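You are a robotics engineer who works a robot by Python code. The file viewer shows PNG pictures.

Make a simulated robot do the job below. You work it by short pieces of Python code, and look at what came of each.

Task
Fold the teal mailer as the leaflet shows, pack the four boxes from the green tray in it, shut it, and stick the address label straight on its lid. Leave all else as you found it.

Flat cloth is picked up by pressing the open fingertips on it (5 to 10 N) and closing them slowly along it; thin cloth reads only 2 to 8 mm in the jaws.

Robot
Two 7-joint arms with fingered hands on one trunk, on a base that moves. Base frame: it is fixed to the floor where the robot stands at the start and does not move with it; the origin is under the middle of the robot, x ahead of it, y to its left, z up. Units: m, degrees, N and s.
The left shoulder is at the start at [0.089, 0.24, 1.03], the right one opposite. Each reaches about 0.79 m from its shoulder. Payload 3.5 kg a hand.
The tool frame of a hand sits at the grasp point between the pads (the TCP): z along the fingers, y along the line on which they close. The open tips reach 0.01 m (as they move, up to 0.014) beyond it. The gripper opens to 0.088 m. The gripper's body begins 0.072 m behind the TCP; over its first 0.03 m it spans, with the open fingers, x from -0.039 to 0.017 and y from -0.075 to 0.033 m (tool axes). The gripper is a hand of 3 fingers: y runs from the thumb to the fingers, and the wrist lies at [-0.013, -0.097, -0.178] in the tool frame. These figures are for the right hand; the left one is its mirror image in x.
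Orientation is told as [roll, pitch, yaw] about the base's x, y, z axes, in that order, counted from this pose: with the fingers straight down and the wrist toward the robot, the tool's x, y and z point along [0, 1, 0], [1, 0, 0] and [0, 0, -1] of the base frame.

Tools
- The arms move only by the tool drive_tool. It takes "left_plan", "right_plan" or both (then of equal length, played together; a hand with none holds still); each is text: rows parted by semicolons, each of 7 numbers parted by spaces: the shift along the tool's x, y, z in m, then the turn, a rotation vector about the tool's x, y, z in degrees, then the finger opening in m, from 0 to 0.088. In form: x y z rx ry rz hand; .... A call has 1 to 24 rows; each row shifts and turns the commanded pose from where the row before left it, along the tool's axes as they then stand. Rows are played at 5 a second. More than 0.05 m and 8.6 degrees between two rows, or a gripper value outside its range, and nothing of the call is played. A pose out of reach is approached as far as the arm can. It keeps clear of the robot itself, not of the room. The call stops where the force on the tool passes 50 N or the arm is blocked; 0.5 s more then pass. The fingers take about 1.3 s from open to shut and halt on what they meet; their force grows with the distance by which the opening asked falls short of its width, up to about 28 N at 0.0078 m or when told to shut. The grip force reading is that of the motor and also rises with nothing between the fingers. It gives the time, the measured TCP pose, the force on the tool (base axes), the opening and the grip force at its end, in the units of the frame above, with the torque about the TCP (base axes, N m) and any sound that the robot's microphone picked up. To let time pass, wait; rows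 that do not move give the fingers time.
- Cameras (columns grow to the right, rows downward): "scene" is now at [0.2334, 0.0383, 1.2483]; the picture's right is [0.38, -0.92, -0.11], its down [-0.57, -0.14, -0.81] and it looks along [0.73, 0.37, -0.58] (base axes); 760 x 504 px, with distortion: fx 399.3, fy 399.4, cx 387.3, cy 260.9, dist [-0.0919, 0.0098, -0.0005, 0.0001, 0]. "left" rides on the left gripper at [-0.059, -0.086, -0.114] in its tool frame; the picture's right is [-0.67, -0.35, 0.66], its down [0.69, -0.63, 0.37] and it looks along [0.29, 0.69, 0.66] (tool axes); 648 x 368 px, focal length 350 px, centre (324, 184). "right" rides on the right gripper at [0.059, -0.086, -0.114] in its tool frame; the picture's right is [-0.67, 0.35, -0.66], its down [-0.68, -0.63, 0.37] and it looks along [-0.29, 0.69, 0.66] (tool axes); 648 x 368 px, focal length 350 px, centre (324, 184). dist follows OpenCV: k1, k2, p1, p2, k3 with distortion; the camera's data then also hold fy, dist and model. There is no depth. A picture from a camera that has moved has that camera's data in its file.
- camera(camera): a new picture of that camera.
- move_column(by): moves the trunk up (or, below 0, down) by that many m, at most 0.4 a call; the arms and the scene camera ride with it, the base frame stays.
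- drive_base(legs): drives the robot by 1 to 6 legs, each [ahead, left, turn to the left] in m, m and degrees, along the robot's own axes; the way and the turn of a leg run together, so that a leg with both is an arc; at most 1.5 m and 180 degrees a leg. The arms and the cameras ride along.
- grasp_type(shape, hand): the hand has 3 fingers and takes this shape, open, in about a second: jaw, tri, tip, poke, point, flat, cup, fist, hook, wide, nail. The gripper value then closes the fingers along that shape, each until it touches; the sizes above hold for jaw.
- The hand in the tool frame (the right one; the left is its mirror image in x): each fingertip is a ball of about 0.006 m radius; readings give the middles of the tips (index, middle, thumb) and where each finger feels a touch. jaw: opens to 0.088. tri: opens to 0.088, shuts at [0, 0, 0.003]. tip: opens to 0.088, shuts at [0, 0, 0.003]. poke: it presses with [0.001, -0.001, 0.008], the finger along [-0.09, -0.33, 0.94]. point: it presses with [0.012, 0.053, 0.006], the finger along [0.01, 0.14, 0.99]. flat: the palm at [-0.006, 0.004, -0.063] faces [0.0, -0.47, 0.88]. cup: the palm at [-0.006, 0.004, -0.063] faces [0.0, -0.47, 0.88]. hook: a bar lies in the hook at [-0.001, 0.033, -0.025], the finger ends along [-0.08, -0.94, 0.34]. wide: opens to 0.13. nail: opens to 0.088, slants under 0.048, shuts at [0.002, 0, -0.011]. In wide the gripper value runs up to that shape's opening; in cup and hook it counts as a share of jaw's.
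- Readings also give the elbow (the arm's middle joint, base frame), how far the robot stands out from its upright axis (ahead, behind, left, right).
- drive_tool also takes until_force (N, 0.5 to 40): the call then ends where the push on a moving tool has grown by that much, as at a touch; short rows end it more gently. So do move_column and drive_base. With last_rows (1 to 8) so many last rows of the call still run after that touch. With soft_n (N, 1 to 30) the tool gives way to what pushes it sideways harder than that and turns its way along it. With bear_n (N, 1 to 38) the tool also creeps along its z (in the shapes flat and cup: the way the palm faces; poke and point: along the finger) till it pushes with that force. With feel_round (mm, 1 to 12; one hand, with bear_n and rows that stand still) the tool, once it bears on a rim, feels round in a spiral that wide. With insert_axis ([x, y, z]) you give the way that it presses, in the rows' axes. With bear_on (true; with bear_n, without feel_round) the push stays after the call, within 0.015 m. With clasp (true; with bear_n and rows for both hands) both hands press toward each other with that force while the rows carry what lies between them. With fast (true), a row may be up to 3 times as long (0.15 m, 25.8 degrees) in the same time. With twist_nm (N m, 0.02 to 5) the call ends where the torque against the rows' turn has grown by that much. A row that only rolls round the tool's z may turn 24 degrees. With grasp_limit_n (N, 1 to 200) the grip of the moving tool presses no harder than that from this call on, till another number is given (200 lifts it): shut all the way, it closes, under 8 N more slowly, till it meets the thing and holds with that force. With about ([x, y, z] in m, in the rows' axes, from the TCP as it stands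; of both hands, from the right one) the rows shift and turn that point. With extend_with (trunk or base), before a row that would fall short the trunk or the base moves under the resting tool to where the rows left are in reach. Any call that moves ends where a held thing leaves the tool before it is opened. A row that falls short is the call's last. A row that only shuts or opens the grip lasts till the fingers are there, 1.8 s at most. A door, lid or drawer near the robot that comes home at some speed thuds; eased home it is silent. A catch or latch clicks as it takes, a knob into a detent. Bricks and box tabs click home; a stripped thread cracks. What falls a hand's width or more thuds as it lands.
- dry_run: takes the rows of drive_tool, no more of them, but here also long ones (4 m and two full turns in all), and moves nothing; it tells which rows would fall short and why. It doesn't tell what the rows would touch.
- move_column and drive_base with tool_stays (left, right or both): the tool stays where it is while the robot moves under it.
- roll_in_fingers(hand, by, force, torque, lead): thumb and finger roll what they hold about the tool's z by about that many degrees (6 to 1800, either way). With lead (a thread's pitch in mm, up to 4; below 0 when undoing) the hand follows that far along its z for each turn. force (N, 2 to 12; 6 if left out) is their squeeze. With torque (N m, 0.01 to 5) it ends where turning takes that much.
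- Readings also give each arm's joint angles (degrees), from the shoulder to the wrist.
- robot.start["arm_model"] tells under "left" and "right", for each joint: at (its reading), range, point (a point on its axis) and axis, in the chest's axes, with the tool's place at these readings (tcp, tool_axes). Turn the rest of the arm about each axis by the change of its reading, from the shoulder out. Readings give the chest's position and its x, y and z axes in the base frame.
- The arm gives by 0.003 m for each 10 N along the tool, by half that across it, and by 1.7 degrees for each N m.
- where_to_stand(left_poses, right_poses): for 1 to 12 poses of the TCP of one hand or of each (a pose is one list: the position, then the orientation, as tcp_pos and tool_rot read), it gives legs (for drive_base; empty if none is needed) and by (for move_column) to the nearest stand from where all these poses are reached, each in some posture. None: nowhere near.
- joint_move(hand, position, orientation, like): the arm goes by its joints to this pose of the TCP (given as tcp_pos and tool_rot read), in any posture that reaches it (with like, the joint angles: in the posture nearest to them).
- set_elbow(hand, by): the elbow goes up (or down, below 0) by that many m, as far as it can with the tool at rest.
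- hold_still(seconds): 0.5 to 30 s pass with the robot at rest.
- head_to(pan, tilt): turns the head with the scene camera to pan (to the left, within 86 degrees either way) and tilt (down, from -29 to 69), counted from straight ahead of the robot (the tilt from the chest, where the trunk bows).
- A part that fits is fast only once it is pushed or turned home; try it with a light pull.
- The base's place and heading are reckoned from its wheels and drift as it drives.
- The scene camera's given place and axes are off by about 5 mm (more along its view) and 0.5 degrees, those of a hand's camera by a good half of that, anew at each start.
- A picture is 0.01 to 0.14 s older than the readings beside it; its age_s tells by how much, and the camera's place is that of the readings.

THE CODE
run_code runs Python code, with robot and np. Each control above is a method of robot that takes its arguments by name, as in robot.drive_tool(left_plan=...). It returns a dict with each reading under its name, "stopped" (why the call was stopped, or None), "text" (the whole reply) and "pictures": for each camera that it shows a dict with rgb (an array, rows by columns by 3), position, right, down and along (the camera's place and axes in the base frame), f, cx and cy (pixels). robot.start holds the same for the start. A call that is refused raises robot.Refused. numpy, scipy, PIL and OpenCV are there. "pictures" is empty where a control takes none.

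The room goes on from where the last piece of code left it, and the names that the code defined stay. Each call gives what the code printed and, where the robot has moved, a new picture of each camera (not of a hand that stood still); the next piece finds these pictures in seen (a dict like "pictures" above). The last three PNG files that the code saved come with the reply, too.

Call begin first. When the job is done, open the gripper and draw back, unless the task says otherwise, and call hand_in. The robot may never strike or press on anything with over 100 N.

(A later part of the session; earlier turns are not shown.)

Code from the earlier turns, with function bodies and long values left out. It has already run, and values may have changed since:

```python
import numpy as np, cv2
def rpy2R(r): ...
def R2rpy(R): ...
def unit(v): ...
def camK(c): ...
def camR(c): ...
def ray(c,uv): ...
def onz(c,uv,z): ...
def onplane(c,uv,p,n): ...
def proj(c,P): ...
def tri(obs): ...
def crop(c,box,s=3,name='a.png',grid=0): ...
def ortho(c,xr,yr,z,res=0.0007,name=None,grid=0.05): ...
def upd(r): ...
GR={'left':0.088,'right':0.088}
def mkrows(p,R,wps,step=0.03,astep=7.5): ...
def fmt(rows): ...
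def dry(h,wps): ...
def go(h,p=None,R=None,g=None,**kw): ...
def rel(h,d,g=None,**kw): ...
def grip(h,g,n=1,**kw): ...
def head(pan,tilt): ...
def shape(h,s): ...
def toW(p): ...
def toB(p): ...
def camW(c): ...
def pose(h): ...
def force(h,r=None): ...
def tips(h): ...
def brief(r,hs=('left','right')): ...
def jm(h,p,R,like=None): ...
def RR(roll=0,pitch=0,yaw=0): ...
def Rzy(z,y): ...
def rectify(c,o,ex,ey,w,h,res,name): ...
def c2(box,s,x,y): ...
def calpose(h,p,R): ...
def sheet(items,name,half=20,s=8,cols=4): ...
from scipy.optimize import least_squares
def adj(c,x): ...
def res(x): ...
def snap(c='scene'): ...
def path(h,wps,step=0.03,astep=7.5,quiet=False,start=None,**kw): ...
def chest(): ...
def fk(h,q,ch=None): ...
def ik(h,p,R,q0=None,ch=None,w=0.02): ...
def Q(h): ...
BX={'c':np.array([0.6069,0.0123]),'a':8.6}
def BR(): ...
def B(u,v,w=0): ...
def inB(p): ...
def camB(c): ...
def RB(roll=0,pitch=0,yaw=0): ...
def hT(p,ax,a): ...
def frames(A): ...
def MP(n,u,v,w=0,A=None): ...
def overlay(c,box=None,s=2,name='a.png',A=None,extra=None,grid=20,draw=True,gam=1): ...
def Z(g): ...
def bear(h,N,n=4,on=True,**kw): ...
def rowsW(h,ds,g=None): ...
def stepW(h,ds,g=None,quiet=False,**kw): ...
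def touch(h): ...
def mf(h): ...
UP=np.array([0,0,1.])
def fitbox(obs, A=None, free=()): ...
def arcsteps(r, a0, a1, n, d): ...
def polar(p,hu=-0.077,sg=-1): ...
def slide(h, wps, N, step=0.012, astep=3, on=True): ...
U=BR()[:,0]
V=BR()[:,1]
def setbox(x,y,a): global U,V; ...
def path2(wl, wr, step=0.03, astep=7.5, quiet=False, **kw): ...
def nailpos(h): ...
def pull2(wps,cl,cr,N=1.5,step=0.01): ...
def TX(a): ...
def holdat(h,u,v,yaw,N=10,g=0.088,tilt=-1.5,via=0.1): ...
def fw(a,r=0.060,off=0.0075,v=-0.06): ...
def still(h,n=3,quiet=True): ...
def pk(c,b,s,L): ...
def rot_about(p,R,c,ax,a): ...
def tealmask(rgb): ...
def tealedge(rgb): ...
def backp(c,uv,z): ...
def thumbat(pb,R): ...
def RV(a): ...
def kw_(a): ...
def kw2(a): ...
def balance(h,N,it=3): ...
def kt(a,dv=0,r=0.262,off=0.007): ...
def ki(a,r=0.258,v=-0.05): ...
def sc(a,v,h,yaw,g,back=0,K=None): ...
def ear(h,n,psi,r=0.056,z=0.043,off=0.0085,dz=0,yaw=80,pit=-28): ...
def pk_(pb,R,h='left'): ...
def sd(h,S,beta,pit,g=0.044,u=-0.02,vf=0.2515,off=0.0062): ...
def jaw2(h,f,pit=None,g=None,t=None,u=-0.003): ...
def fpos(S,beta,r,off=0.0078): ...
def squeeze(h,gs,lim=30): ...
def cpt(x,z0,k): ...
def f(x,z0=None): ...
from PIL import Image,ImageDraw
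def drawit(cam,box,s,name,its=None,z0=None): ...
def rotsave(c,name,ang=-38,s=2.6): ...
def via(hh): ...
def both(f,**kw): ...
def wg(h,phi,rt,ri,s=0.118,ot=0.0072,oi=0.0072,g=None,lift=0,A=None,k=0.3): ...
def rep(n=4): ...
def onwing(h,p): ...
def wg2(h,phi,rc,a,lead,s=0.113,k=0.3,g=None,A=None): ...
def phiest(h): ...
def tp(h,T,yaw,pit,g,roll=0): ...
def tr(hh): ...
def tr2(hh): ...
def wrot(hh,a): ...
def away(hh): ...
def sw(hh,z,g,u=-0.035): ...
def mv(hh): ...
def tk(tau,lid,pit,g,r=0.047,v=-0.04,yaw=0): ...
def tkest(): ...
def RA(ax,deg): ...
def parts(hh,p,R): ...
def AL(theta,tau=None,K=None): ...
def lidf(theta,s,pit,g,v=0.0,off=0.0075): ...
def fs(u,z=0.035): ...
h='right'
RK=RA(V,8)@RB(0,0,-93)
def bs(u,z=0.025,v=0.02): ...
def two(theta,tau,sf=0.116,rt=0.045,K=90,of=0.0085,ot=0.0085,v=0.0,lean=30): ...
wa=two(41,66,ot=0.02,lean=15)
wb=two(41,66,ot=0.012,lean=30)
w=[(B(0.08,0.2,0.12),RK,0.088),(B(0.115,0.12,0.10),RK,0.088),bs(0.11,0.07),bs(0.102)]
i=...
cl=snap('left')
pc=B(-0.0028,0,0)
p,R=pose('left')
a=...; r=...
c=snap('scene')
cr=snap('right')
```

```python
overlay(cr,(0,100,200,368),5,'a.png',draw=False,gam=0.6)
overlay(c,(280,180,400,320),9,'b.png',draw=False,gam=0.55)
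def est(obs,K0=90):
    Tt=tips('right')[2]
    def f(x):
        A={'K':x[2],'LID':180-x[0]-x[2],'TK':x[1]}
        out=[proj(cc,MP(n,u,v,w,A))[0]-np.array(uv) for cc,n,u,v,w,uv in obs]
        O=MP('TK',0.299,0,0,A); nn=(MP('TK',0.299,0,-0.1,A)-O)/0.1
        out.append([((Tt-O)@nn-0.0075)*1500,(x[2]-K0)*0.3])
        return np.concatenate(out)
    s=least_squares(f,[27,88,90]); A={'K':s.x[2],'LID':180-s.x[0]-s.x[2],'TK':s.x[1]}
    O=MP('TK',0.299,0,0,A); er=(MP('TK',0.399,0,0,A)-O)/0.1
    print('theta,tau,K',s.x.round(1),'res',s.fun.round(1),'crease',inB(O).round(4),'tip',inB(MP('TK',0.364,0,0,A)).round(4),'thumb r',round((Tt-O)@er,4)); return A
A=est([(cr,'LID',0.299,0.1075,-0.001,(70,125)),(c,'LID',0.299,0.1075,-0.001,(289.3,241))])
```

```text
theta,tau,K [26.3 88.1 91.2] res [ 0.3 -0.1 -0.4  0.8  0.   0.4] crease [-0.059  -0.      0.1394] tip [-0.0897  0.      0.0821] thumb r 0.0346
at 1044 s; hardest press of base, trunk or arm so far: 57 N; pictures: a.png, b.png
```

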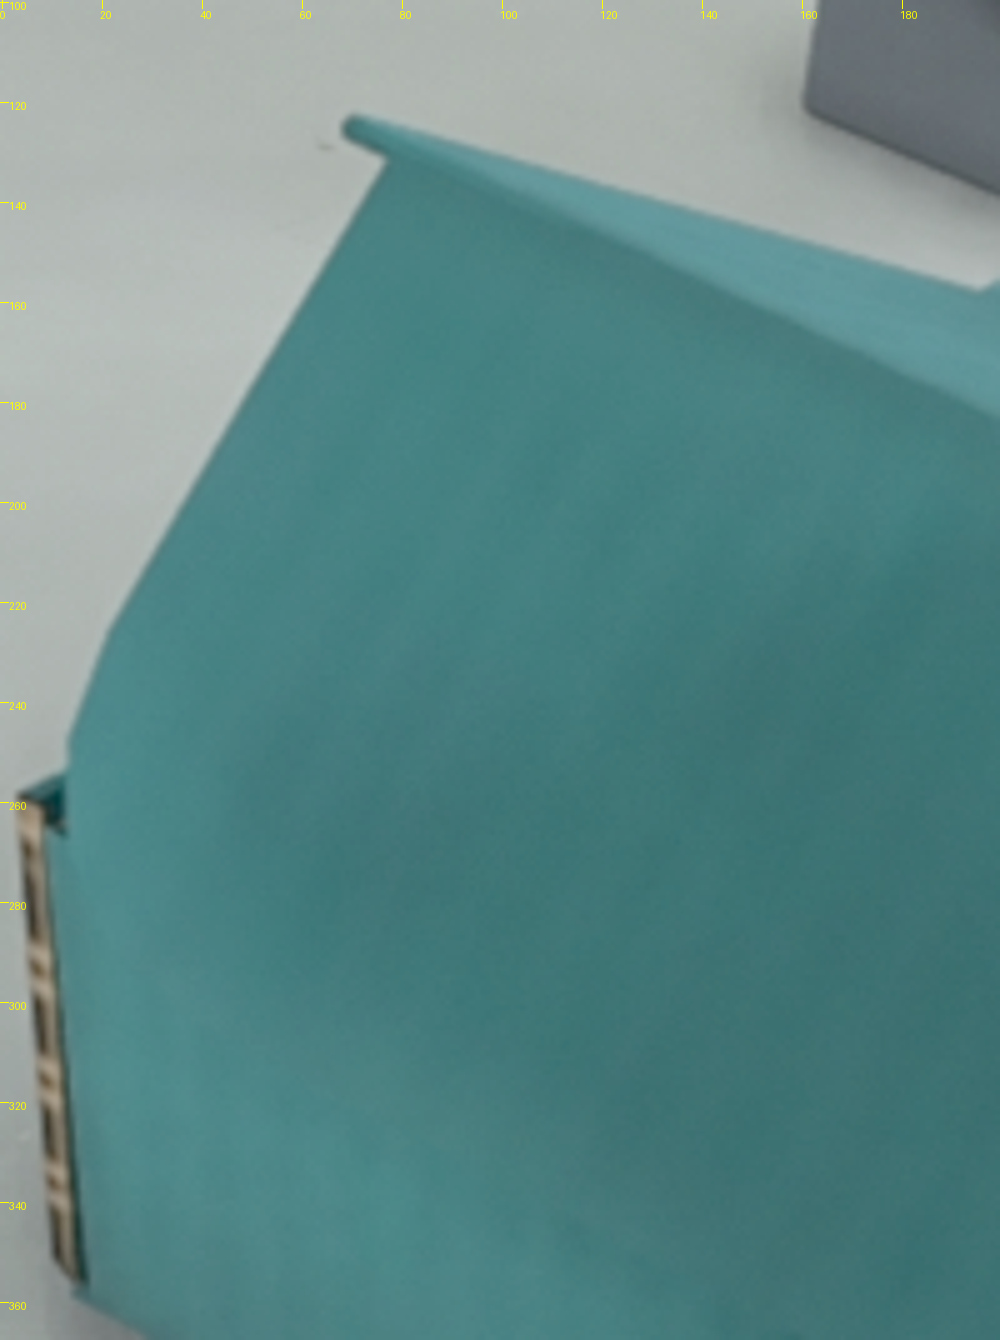

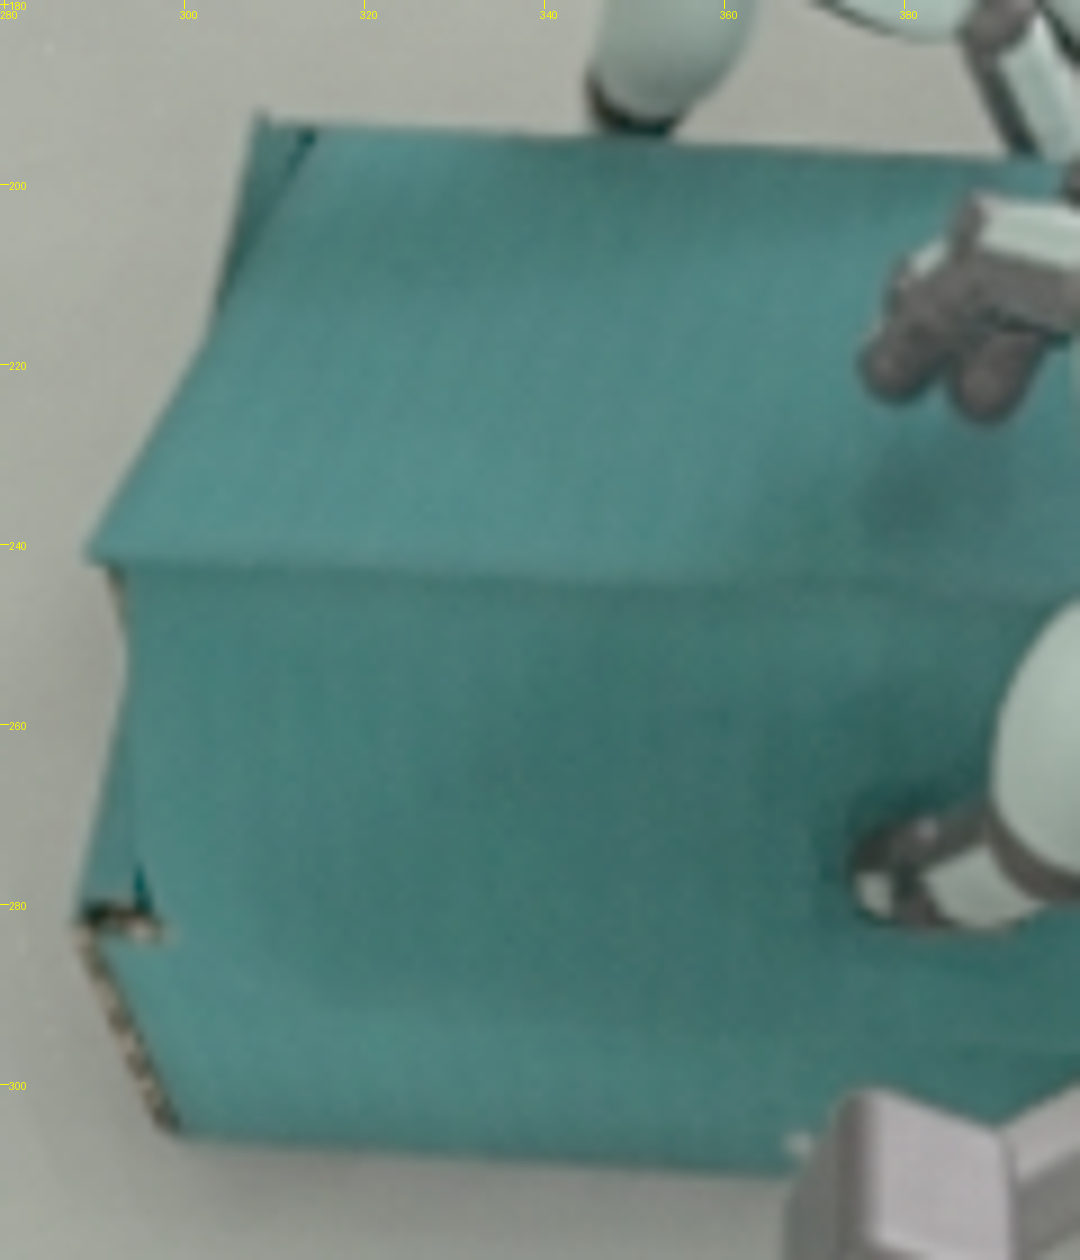

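```python
from PIL import ImageEnhance
def tile(L,name,gam=0.6):
    ims=[]
    for cam,box,s in L:
        a=(255*(cam['rgb']/255.)**gam).astype(np.uint8); ims.append(Image.fromarray(a).crop(box).resize(((box[2]-box[0])*s,(box[3]-box[1])*s),Image.BICUBIC))
    W_=sum(i.size[0] for i in ims); H_=max(i.size[1] for i in ims); o=Image.new('RGB',(W_,H_)); x=0
    for i in ims: o.paste(i,(x,0)); x+=i.size[0]
    o.save(name)
L=[];L2=[]
for i in range(3):
    r=stepW(h,[U*0.0018-UP*0.0003]*2,quiet=True,until_force=8); r=rep()
    c=snap('scene'); cr=snap('right'); L.append((c,(280,220,400,320),4)); L2.append((cr,(0,100,240,368),2))
tile(L,'a.png'); tile(L2,'b.png')
```

```text
left F [ 2.15  0.35 -0.36] gap 0.0877 0.088 gf 0.0 tips [[0.0846, -0.029, 0.0264], [0.0867, 0.0709, 0.0254]] touch [[0.0788, -0.029, 0.026], None, None]
right F [-2.99  0.18  1.9 ] gap 0.0548 0.054 gf 0.0 tips [[-0.0164, 0.0038, 0.1393], [-0.0779, -0.0008, 0.1127]] touch [None, None, [-0.0728, -0.0017, 0.1107]]
left F [ 2.5   0.28 -0.63] gap 0.0862 0.088 gf 0.1 tips [[0.0844, -0.0283, 0.0276], [0.0867, 0.0708, 0.0254]] touch [[0.0806, -0.0286, 0.0261], None, None]
right F [-3.61  0.81  1.86] gap 0.0558 0.054 gf 0.0 tips [[-0.0125, 0.0051, 0.1375], [-0.0743, 0.0012, 0.111]] touch [None, None, [-0.0686, 0.0003, 0.1091]]
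left F [ 2.59  0.03 -0.41] gap 0.0847 0.088 gf 0.1 tips [[0.0845, -0.028, 0.0268], [0.0867, 0.0703, 0.0255]] touch [[0.0801, -0.0272, 0.0263], None, None]
right F [-4.17  0.67  1.71] gap 0.0562 0.054 gf 0.1 tips [[-0.0097, 0.0038, 0.1389], [-0.0715, -0.0007, 0.1126]] touch [None, None, [-0.0665, -0.0007, 0.1112]]
at 1050 s; hardest press of base, trunk or arm so far: 57 N; pictures: scene, right, a.png, b.png
```

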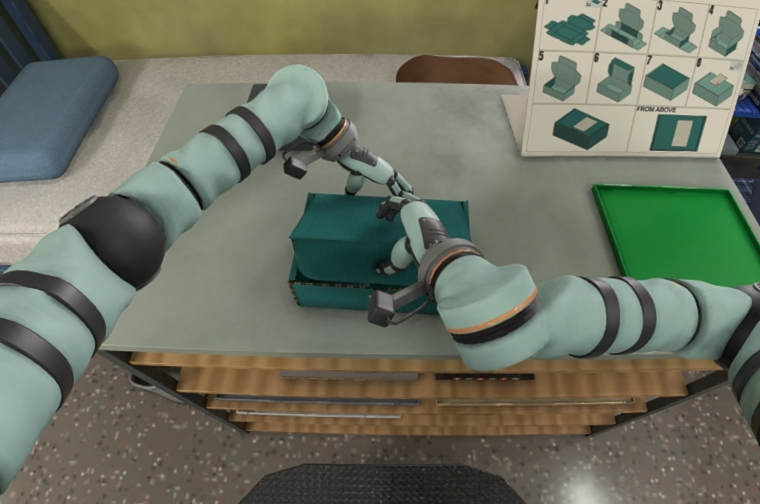

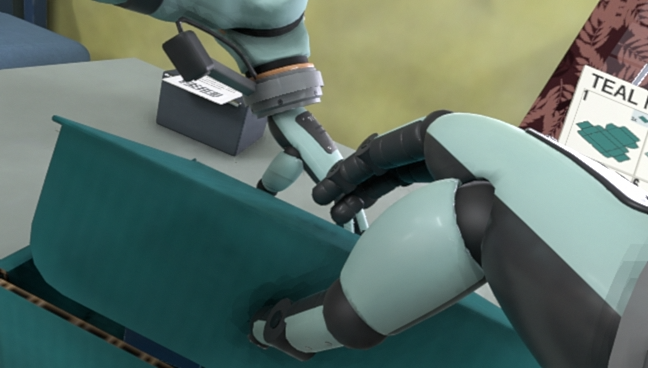

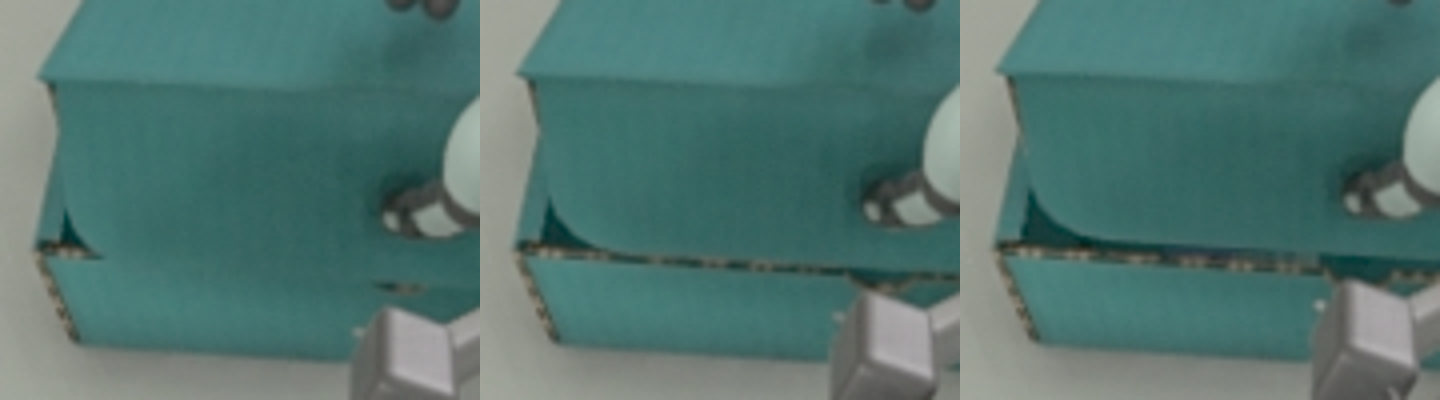

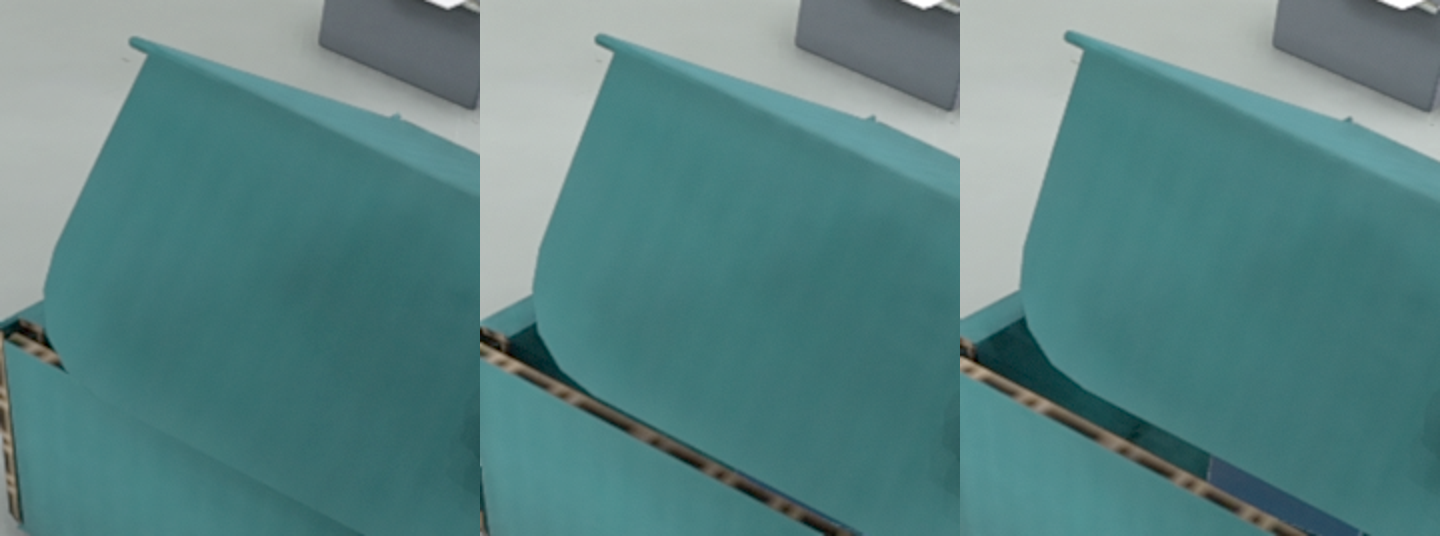

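```python
A=est([(cr,'LID',0.299,0.1075,-0.001,(55,118.5)),(c,'LID',0.299,0.1075,-0.001,(289.7,237.3))])
overlay(cr,(0,100,260,368),4,'a.png',A=A,gam=0.6)
overlay(c,(280,180,420,320),8,'b.png',A=A,gam=0.6)
print(inB(MP('F',-0.148,0.05)))
```

```text
theta,tau,K [ 27.5 100.7  88.9] res [-0.   0.1 -0.5 -0.2 -0.  -0.3] crease [-0.0546  0.      0.1423] tip [-0.0735  0.      0.0801] thumb r 0.0333
[-0.0777  0.05    0.072 ]
at 1050 s; hardest press of base, trunk or arm so far: 57 N; pictures: a.png, b.png
```

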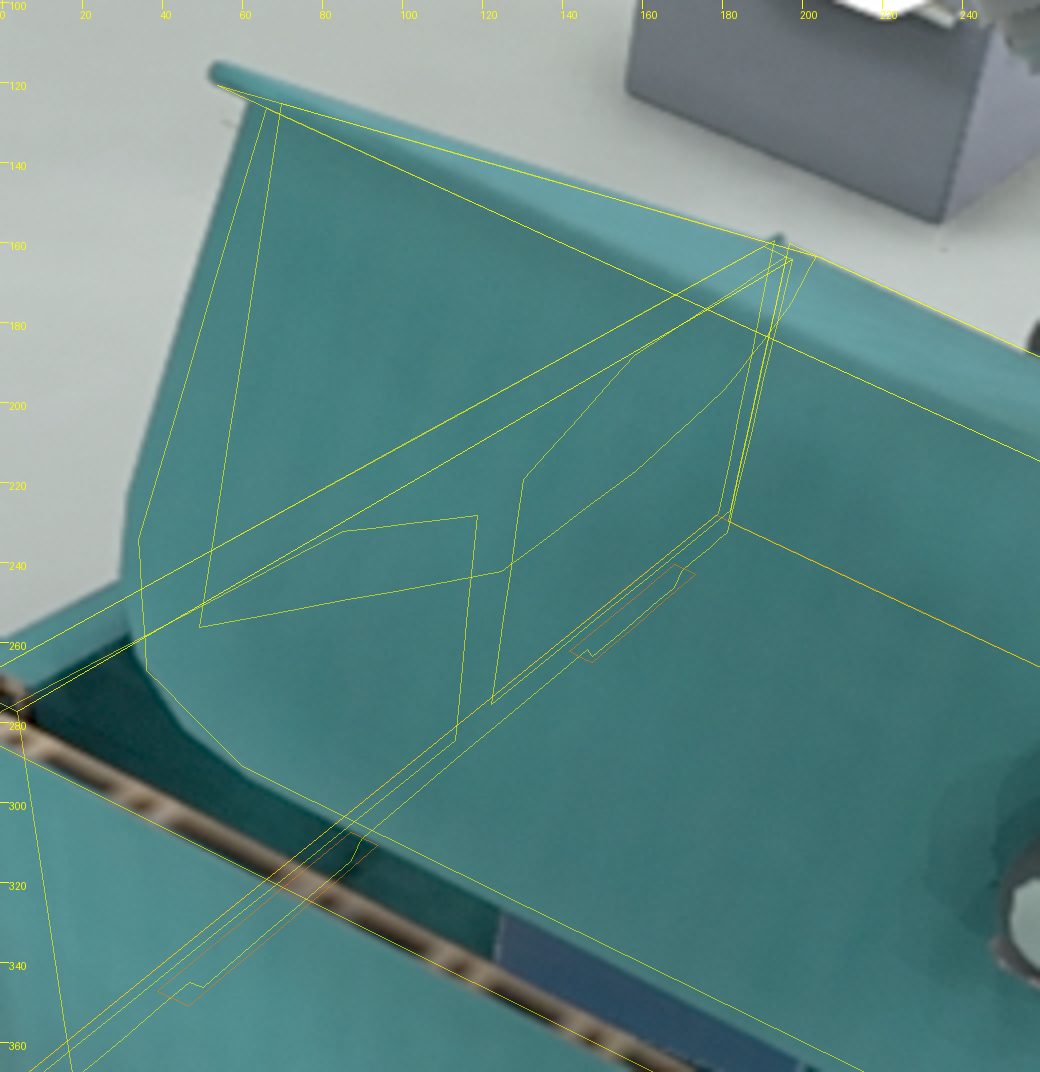

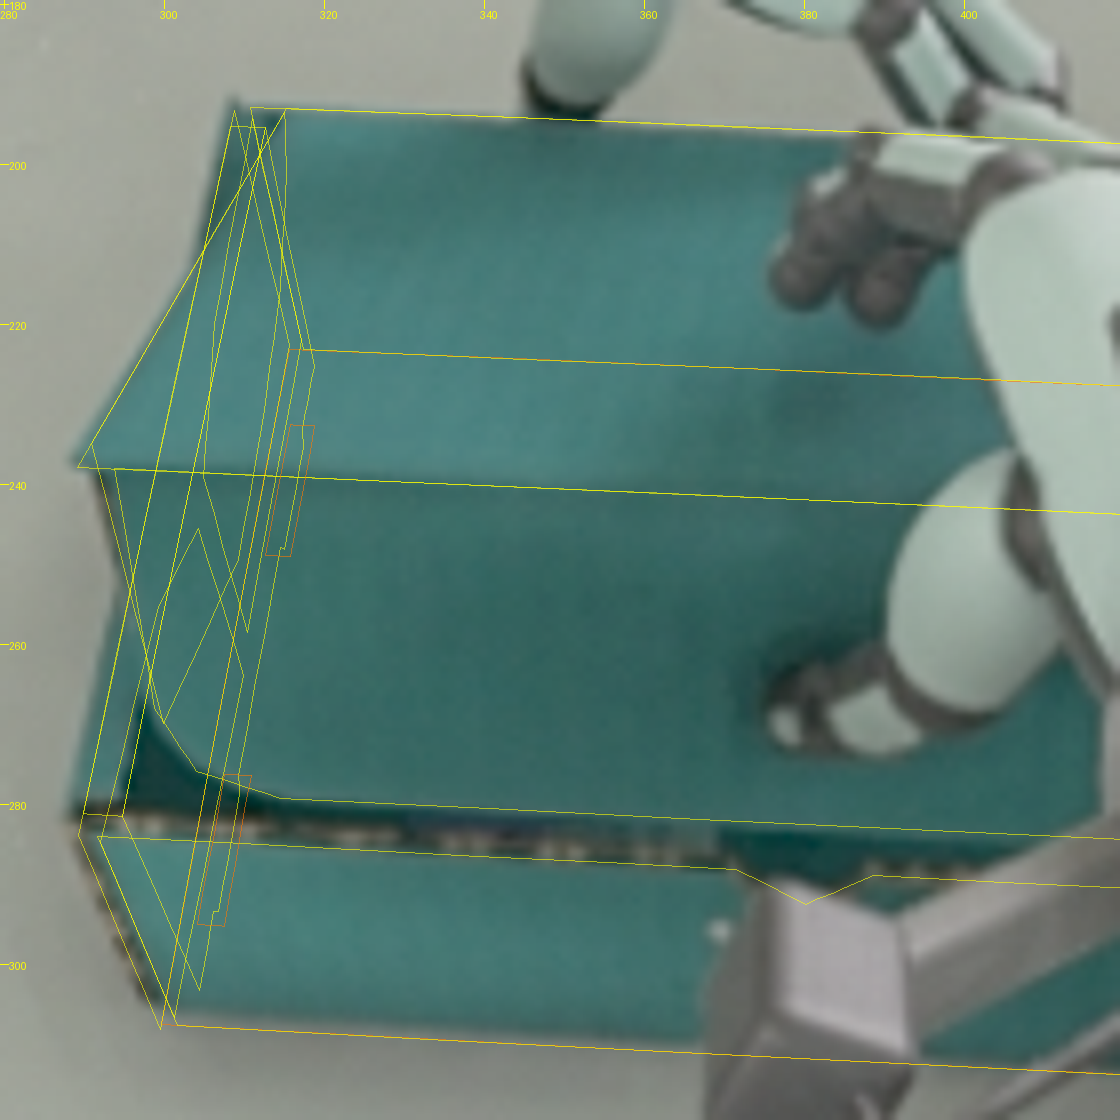

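```python
P0=pose(h); HG=B(0.0785,0,0.072)
L=[];L2=[]
for a in (2,4,6.5):
    p,R=rot_about(*P0,HG,V,-a)
    r=path(h,[(p+U*0.0005,R,GR[h])],step=0.002,astep=2,quiet=True,until_force=3); st=r['stopped']; print(a,st); r=rep()
    c=snap('scene'); cr=snap('right'); L.append((c,(280,220,400,320),4)); L2.append((cr,(0,100,240,368),2))
    if st: break
tile(L,'a.png'); tile(L2,'b.png')
```

```text
2 None
left F [ 3.11 -1.27  0.47] gap 0.0847 0.088 gf 0.1 tips [[0.0842, -0.0207, 0.0252], [0.0866, 0.0702, 0.0254]] touch [[0.0791, -0.0205, 0.0241], None, None]
right F [-3.41  0.57  1.84] gap 0.0558 0.054 gf 0.0 tips [[-0.0111, 0.0049, 0.1354], [-0.0707, 0.0003, 0.1067]] touch [None, None, [-0.066, -0.0008, 0.105]]
4 None
left F [ 2.37 -0.24  0.51] gap 0.0847 0.088 gf 0.1 tips [[0.0843, -0.0206, 0.0252], [0.0866, 0.0703, 0.0254]] touch [[0.08, -0.0198, 0.0234], None, None]
right F [-2.5   0.8   1.52] gap 0.053 0.054 gf 0.2 tips [[-0.0133, 0.0036, 0.133], [-0.0729, -0.0021, 0.1032]] touch [None, None, [-0.0682, -0.0013, 0.1025]]
6.5 None
left F [ 2.96 -0.51 -0.02] gap 0.0847 0.088 gf 0.1 tips [[0.0842, -0.0207, 0.0252], [0.0866, 0.0702, 0.0254]] touch [[0.0799, -0.0194, 0.024], None, None]
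right F [-2.92  0.14  1.16] gap 0.0533 0.054 gf 0.0 tips [[-0.0153, 0.0048, 0.1273], [-0.073, -0.0002, 0.0951]] touch [None, None, [-0.0681, 0.0001, 0.093]]
at 1056 s; hardest press of base, trunk or arm so far: 57 N; pictures: scene, right, a.png, b.png
```

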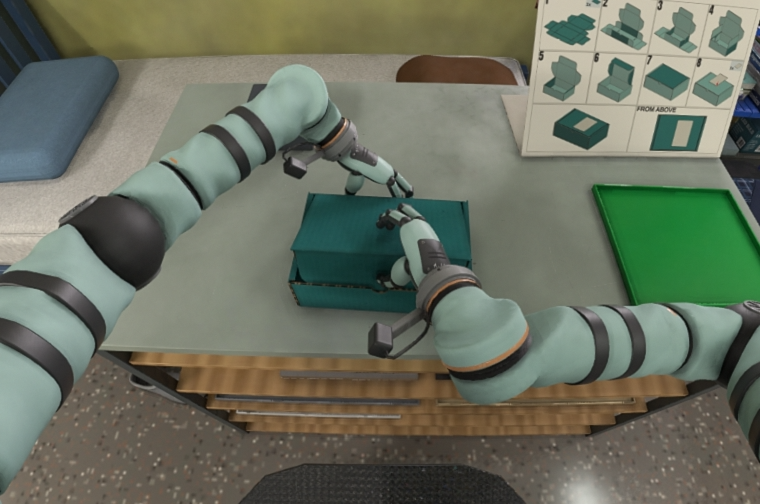

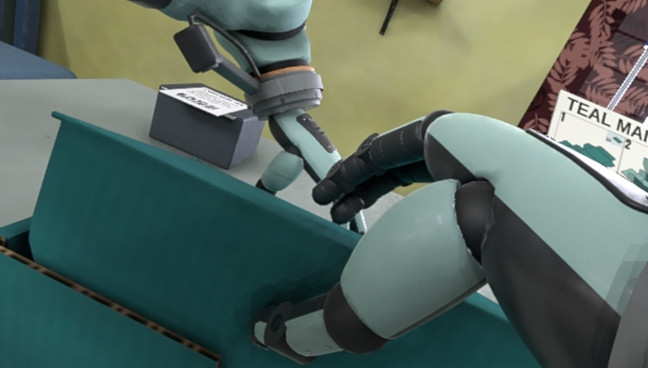

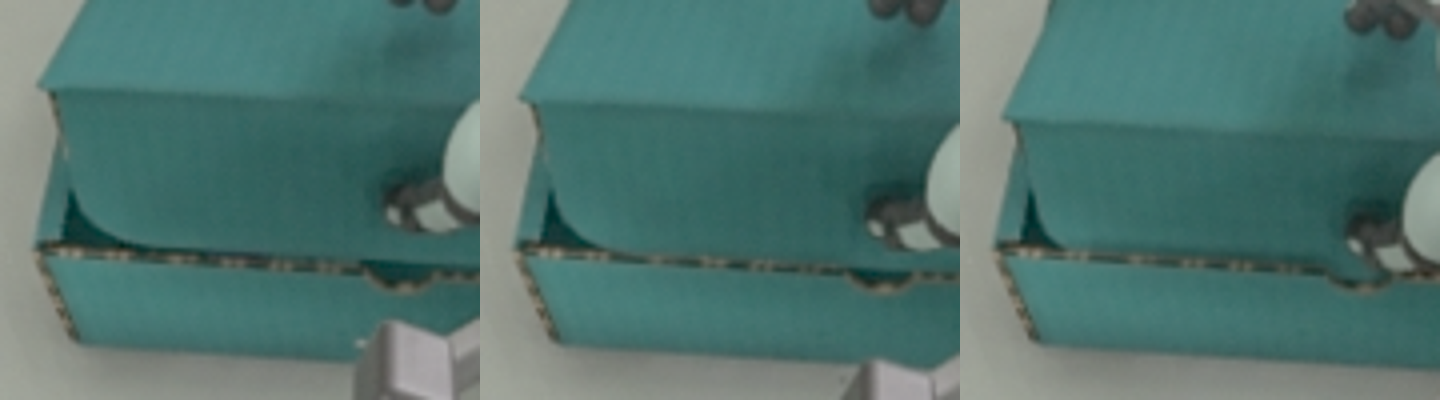

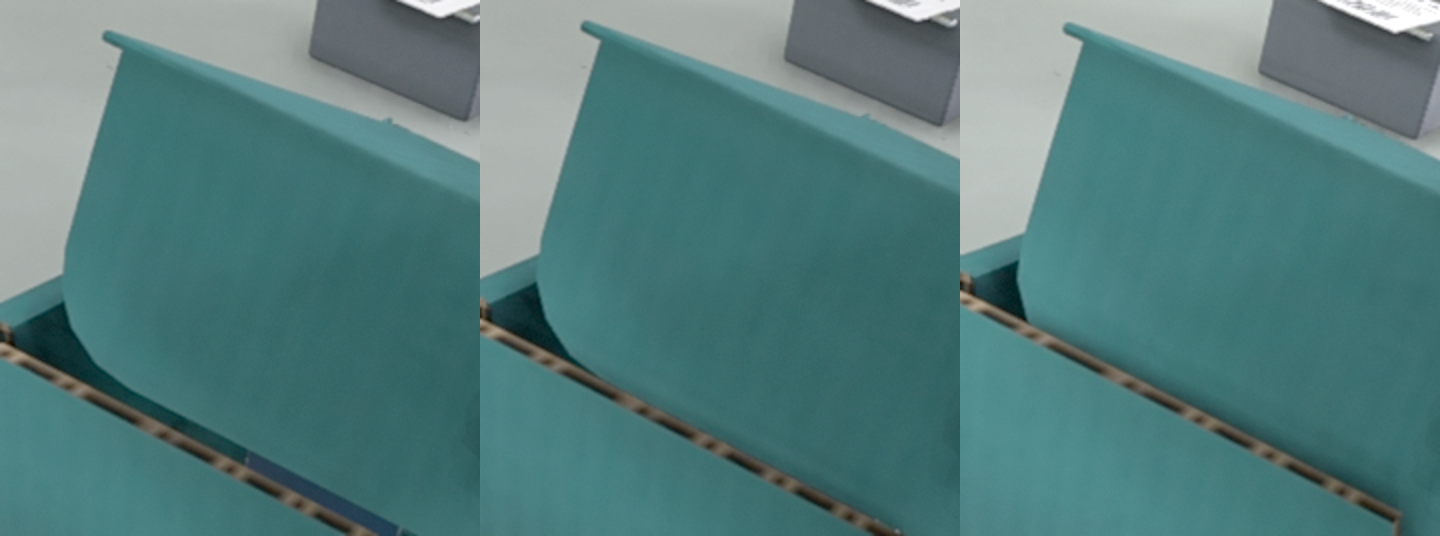

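```python
rep()
for c in ['scene','left','right']:
    snap(c)
import inspect
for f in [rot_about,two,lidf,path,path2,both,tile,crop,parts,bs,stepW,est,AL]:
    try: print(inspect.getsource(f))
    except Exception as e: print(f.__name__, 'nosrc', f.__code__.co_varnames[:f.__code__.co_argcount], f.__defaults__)
tile([('scene',(200,100,600,450),2),('left',(0,0,648,368),1),('right',(0,0,648,368),1)],'a.png')
```

```text
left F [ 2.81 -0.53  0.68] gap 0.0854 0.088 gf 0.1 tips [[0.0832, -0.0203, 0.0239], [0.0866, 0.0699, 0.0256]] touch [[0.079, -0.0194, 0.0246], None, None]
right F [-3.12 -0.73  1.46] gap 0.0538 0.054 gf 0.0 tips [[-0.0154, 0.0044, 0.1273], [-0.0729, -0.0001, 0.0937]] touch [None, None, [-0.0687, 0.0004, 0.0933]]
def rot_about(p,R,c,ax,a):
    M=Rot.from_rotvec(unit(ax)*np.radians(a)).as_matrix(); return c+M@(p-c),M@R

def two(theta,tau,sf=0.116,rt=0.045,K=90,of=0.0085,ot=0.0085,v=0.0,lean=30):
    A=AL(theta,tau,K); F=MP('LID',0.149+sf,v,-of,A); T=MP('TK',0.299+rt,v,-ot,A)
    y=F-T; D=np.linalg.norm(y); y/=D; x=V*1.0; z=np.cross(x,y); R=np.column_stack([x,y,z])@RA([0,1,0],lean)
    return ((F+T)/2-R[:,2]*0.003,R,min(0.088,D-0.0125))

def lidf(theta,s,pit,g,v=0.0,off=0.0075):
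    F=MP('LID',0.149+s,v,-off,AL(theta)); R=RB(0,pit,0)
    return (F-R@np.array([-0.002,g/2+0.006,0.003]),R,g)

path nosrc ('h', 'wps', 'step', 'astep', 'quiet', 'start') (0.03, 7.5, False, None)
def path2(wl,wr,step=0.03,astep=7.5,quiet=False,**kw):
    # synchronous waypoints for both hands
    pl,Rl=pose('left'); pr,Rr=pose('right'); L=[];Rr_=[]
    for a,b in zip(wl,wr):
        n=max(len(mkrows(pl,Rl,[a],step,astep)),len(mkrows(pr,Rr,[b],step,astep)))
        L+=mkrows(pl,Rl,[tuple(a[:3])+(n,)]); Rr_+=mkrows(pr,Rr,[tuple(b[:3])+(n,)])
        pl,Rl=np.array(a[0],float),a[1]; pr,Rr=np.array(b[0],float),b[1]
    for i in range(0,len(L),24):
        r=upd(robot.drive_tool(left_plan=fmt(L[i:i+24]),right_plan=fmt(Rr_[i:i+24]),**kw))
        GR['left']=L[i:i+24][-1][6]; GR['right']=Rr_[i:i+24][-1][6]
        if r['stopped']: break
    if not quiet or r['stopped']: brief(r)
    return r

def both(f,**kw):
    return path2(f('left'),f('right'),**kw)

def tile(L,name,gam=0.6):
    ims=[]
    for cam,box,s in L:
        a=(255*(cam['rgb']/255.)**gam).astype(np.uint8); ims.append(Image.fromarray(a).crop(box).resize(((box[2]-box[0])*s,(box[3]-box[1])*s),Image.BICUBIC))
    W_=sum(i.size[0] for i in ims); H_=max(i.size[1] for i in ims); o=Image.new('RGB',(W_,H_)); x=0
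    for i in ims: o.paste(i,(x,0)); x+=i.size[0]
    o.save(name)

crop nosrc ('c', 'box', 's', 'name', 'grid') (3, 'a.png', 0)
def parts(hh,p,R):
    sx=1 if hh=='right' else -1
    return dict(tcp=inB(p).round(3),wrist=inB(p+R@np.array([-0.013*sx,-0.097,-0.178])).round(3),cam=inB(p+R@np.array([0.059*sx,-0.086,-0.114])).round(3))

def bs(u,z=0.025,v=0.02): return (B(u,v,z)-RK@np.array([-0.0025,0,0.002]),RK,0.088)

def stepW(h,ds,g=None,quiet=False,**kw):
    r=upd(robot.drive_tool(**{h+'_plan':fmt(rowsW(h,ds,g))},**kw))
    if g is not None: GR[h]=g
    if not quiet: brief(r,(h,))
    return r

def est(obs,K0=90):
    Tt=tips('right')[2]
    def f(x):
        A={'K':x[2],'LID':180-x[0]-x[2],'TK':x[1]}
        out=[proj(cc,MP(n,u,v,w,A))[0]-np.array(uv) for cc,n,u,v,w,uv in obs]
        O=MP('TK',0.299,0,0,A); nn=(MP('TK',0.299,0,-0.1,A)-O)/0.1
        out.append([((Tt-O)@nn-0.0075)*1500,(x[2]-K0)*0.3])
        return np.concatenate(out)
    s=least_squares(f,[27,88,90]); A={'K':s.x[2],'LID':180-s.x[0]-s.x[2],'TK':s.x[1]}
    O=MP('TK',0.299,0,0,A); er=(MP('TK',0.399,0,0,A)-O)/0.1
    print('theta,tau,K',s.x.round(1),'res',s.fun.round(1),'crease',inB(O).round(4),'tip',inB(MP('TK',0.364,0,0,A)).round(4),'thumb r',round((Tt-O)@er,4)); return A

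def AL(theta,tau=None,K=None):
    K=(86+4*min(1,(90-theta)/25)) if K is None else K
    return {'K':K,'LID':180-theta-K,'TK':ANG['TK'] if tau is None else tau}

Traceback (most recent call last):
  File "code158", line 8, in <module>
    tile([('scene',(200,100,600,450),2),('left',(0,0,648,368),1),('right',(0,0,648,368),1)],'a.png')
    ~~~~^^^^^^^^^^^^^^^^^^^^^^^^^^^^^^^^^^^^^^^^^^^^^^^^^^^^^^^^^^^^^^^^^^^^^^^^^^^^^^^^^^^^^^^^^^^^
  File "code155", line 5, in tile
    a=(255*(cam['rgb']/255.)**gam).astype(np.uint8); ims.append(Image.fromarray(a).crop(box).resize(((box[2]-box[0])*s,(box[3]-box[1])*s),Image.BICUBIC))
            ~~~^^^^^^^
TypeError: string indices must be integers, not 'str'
at 1057 s; hardest press of base, trunk or arm so far: 57 N; pictures: scene
```

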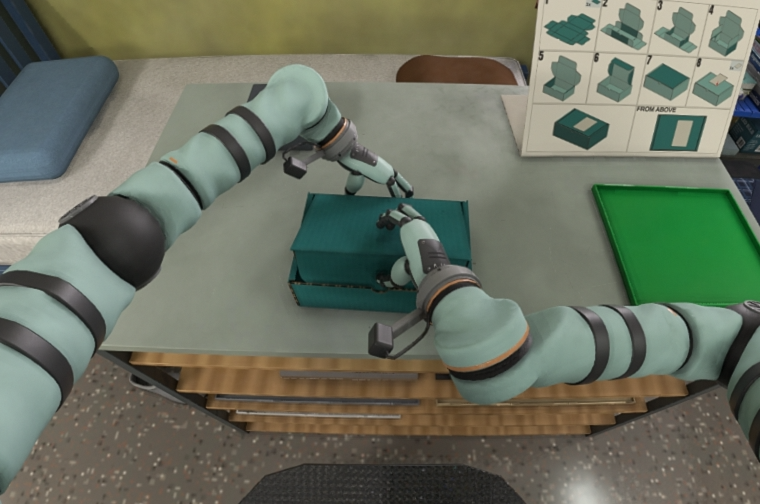

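```python
cs,cl,cr=snap('scene'),snap('left'),snap('right')
print(type(cs), cs.keys() if hasattr(cs,'keys') else None)
tile([(cs,(270,170,500,330),5)],'a.png')
tile([(cl,(0,0,648,368),2)],'b.png')
tile([(cr,(0,0,648,368),2)],'c.png')
print(pose('right'), inB(pose('right')[0]), tips('right'))
print([inB(t).round(4) for t in tips('right')], Q('right'))
```

```text
<class 'dict'> dict_keys(['position', 'right', 'down', 'along', 'f', 'cx', 'cy', 'fy', 'dist', 'model', 'age_s', 'rgb', 'W', 'name'])
(array([0.4728, 0.0924, 0.9322]), array([[-0.1823,  0.8841,  0.4304],
       [ 0.8804, -0.0481,  0.4718],
       [ 0.4378,  0.4649, -0.7695]])) [-0.0442 -0.0014  0.1119] [[0.5019 0.0967 0.9476]
 [0.5056 0.084  0.9411]
 [0.4442 0.0951 0.914 ]]
[array([-0.0154,  0.0044,  0.1273]), array([-0.011 , -0.0081,  0.1208]), array([-0.0729, -0.0001,  0.0937])] [ 49.1  38.6 -68.7 134.2  15.6 -96.5 131.5]
at 1057 s; hardest press of base, trunk or arm so far: 57 N; pictures: a.png, b.png, c.png
```

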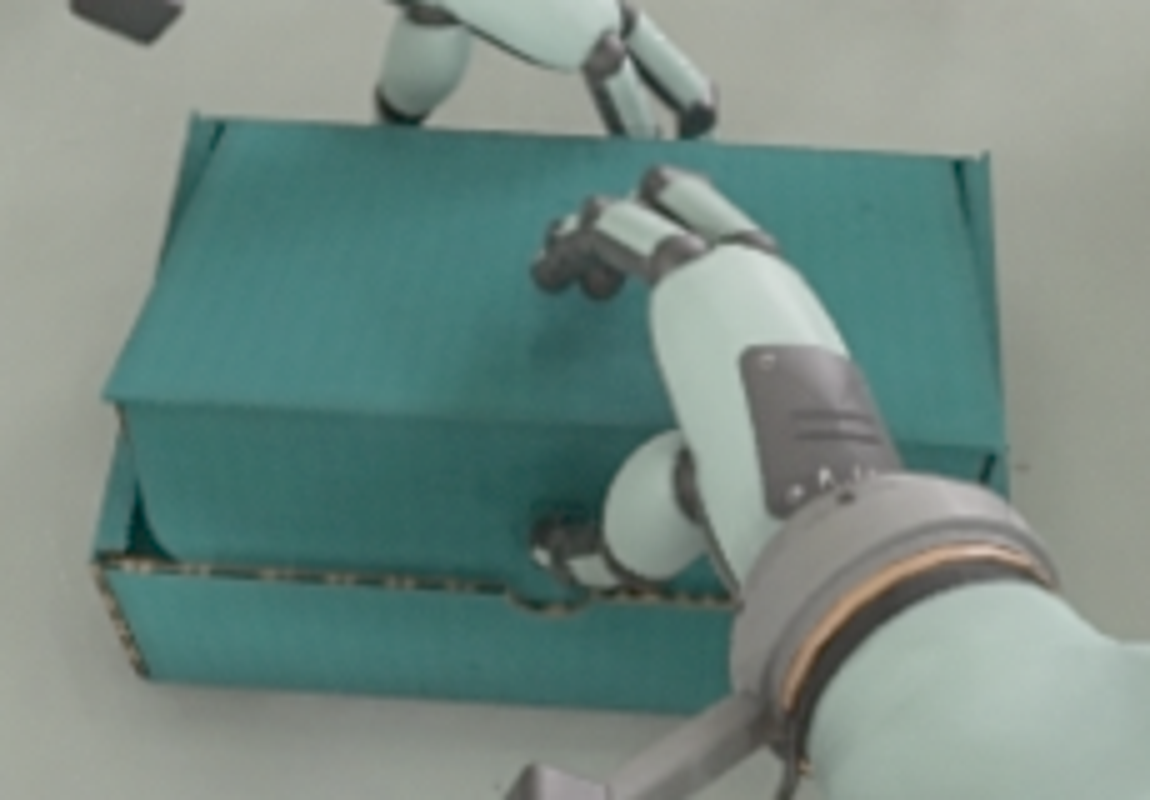

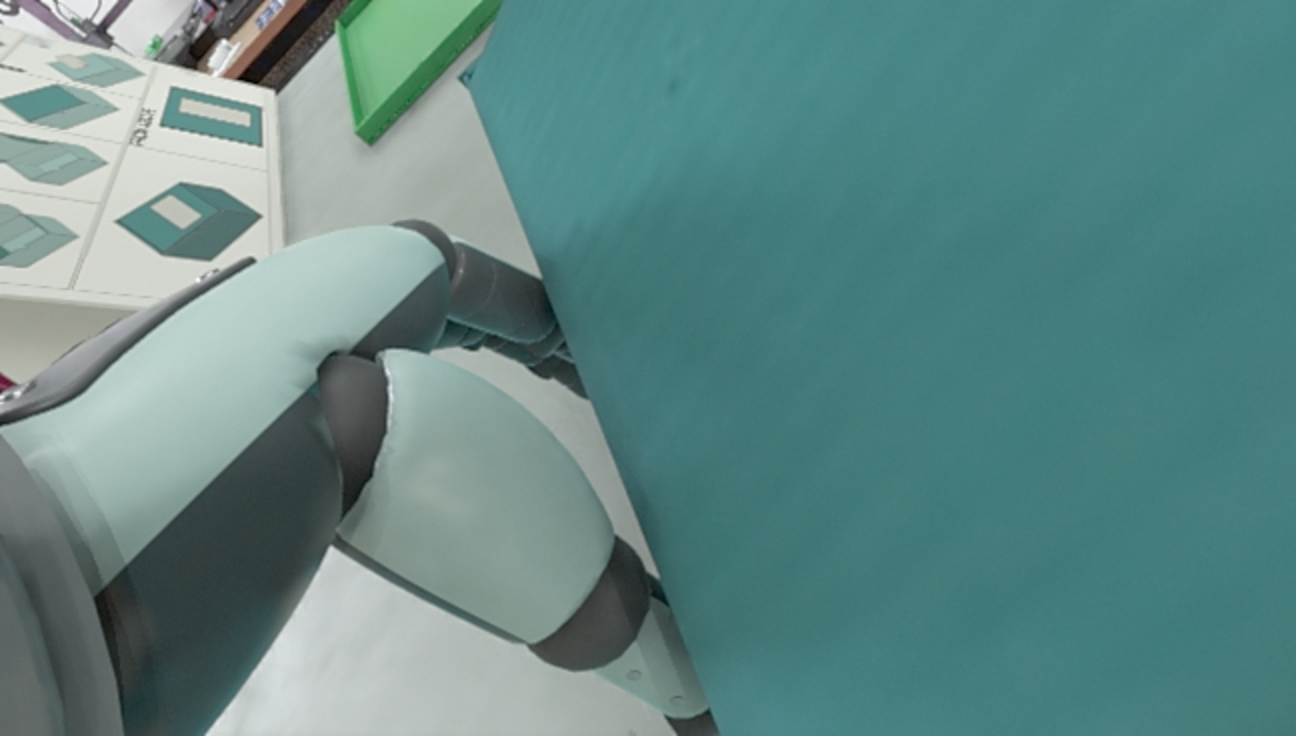

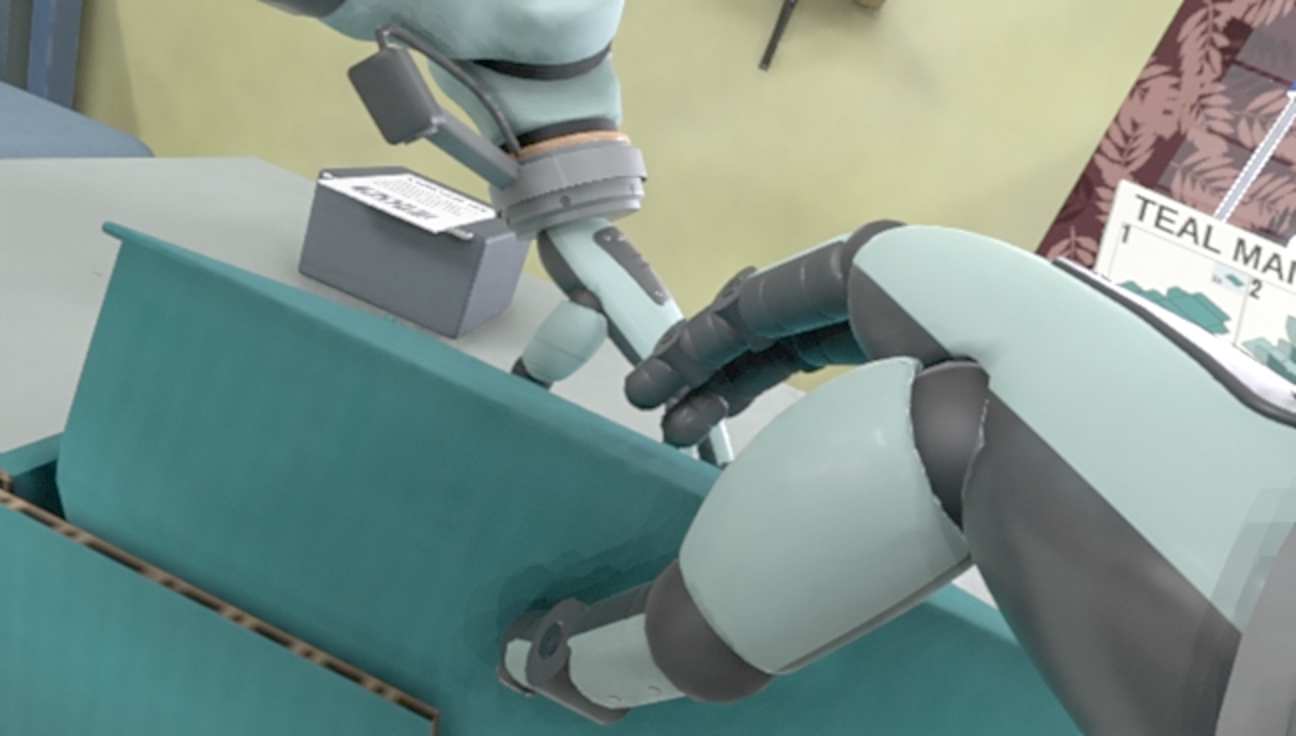

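```python
h='right'
p,R=pose(h); g=GR[h]
Pa=rot_about(*P0,HG,V,-10.5); Pa=(Pa[0]+0.0005*U,Pa[1])
Pm=rot_about(*P0,HG,V,-8.5); Pm=(Pm[0]+0.0005*U,Pm[1])
r=path(h,[(*Pm,g),(*Pa,g)],step=0.003,astep=1,until_force=8); rep()
T=tips(h)[2]
Pb=rot_about(*Pa,T,V,7)
print(dry(h,[(*Pb,g)])[:80])
r=path(h,[(*Pb,g)],step=0.003,astep=1,until_force=8); rep()
cs,cr=snap('scene'),snap('right')
tile([(cs,(270,170,500,330),4)],'a.png')
tile([(cr,(0,0,648,368),2)],'c.png')
```

```text
t=1058.5 stop=None
 R p=[0.4675 0.0914 0.9241] rot=[ 29.9 -30.8  -3.6] F=[-1.6 -0.   1.6] T=[0.   0.06 0.02] gap=0.0556 gf=0.0
  left_touch: [[-0.0092, 0.0409, 0.0057], None, None]
  right_touch: [None, None, [-0.0017, -0.0283, 0.006]]
  right joints allow a turn about the tool's z of: [60.0, -290.0]
  hardest press of base, trunk or arm so far: 57 N
  stops so far: 1
left F [2.92 0.68 0.18] gap 0.0841 0.088 gf 0.1 tips [[0.0851, -0.0211, 0.0238], [0.0875, 0.0711, 0.0246]] touch [[0.0811, -0.0207, 0.0241], None, None]
right F [-1.56  0.25  0.65] gap 0.0527 0.054 gf 0.2 tips [[-0.0217, 0.0034, 0.1209], [-0.0771, -0.0013, 0.0842]] touch [None, None, [-0.0713, -0.0018, 0.0834]]
every row is in reach
right fingertips at the last pose, as now bent (base frame
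t=1061.9 stop=None
 R p=[0.4723 0.091  0.9234] rot=[ 29.6 -23.7  -3.4] F=[-2.2 -0.2  2. ] T=[-0.02 -0.14 -0.01] gap=0.0539 gf=0.2
  left_touch: [[-0.009, 0.0401, 0.005], None, None]
  right_touch: [None, [-0.0124, 0.0343, 0.0103], [-0.0022, -0.0311, 0.004]]
  right joints allow a turn about the tool's z of: [60.0, -300.0]
  hardest press of base, trunk or arm so far: 57 N
  stops so far: 1
left F [ 2.25 -0.    0.05] gap 0.0851 0.088 gf 0.0 tips [[0.0847, -0.021, 0.0234], [0.0872, 0.0705, 0.0251]] touch [[0.0804, -0.0205, 0.0236], None, None]
right F [-2.93 -0.13  2.57] gap 0.0556 0.054 gf 0.1 tips [[-0.015, 0.0032, 0.1172], [-0.0739, -0.0015, 0.0866]] touch [None, [-0.0072, -0.0086, 0.1041], [-0.07, -0.0006, 0.0874]]
at 1063 s; hardest press of base, trunk or arm so far: 57 N; pictures: scene, right, a.png, c.png
```

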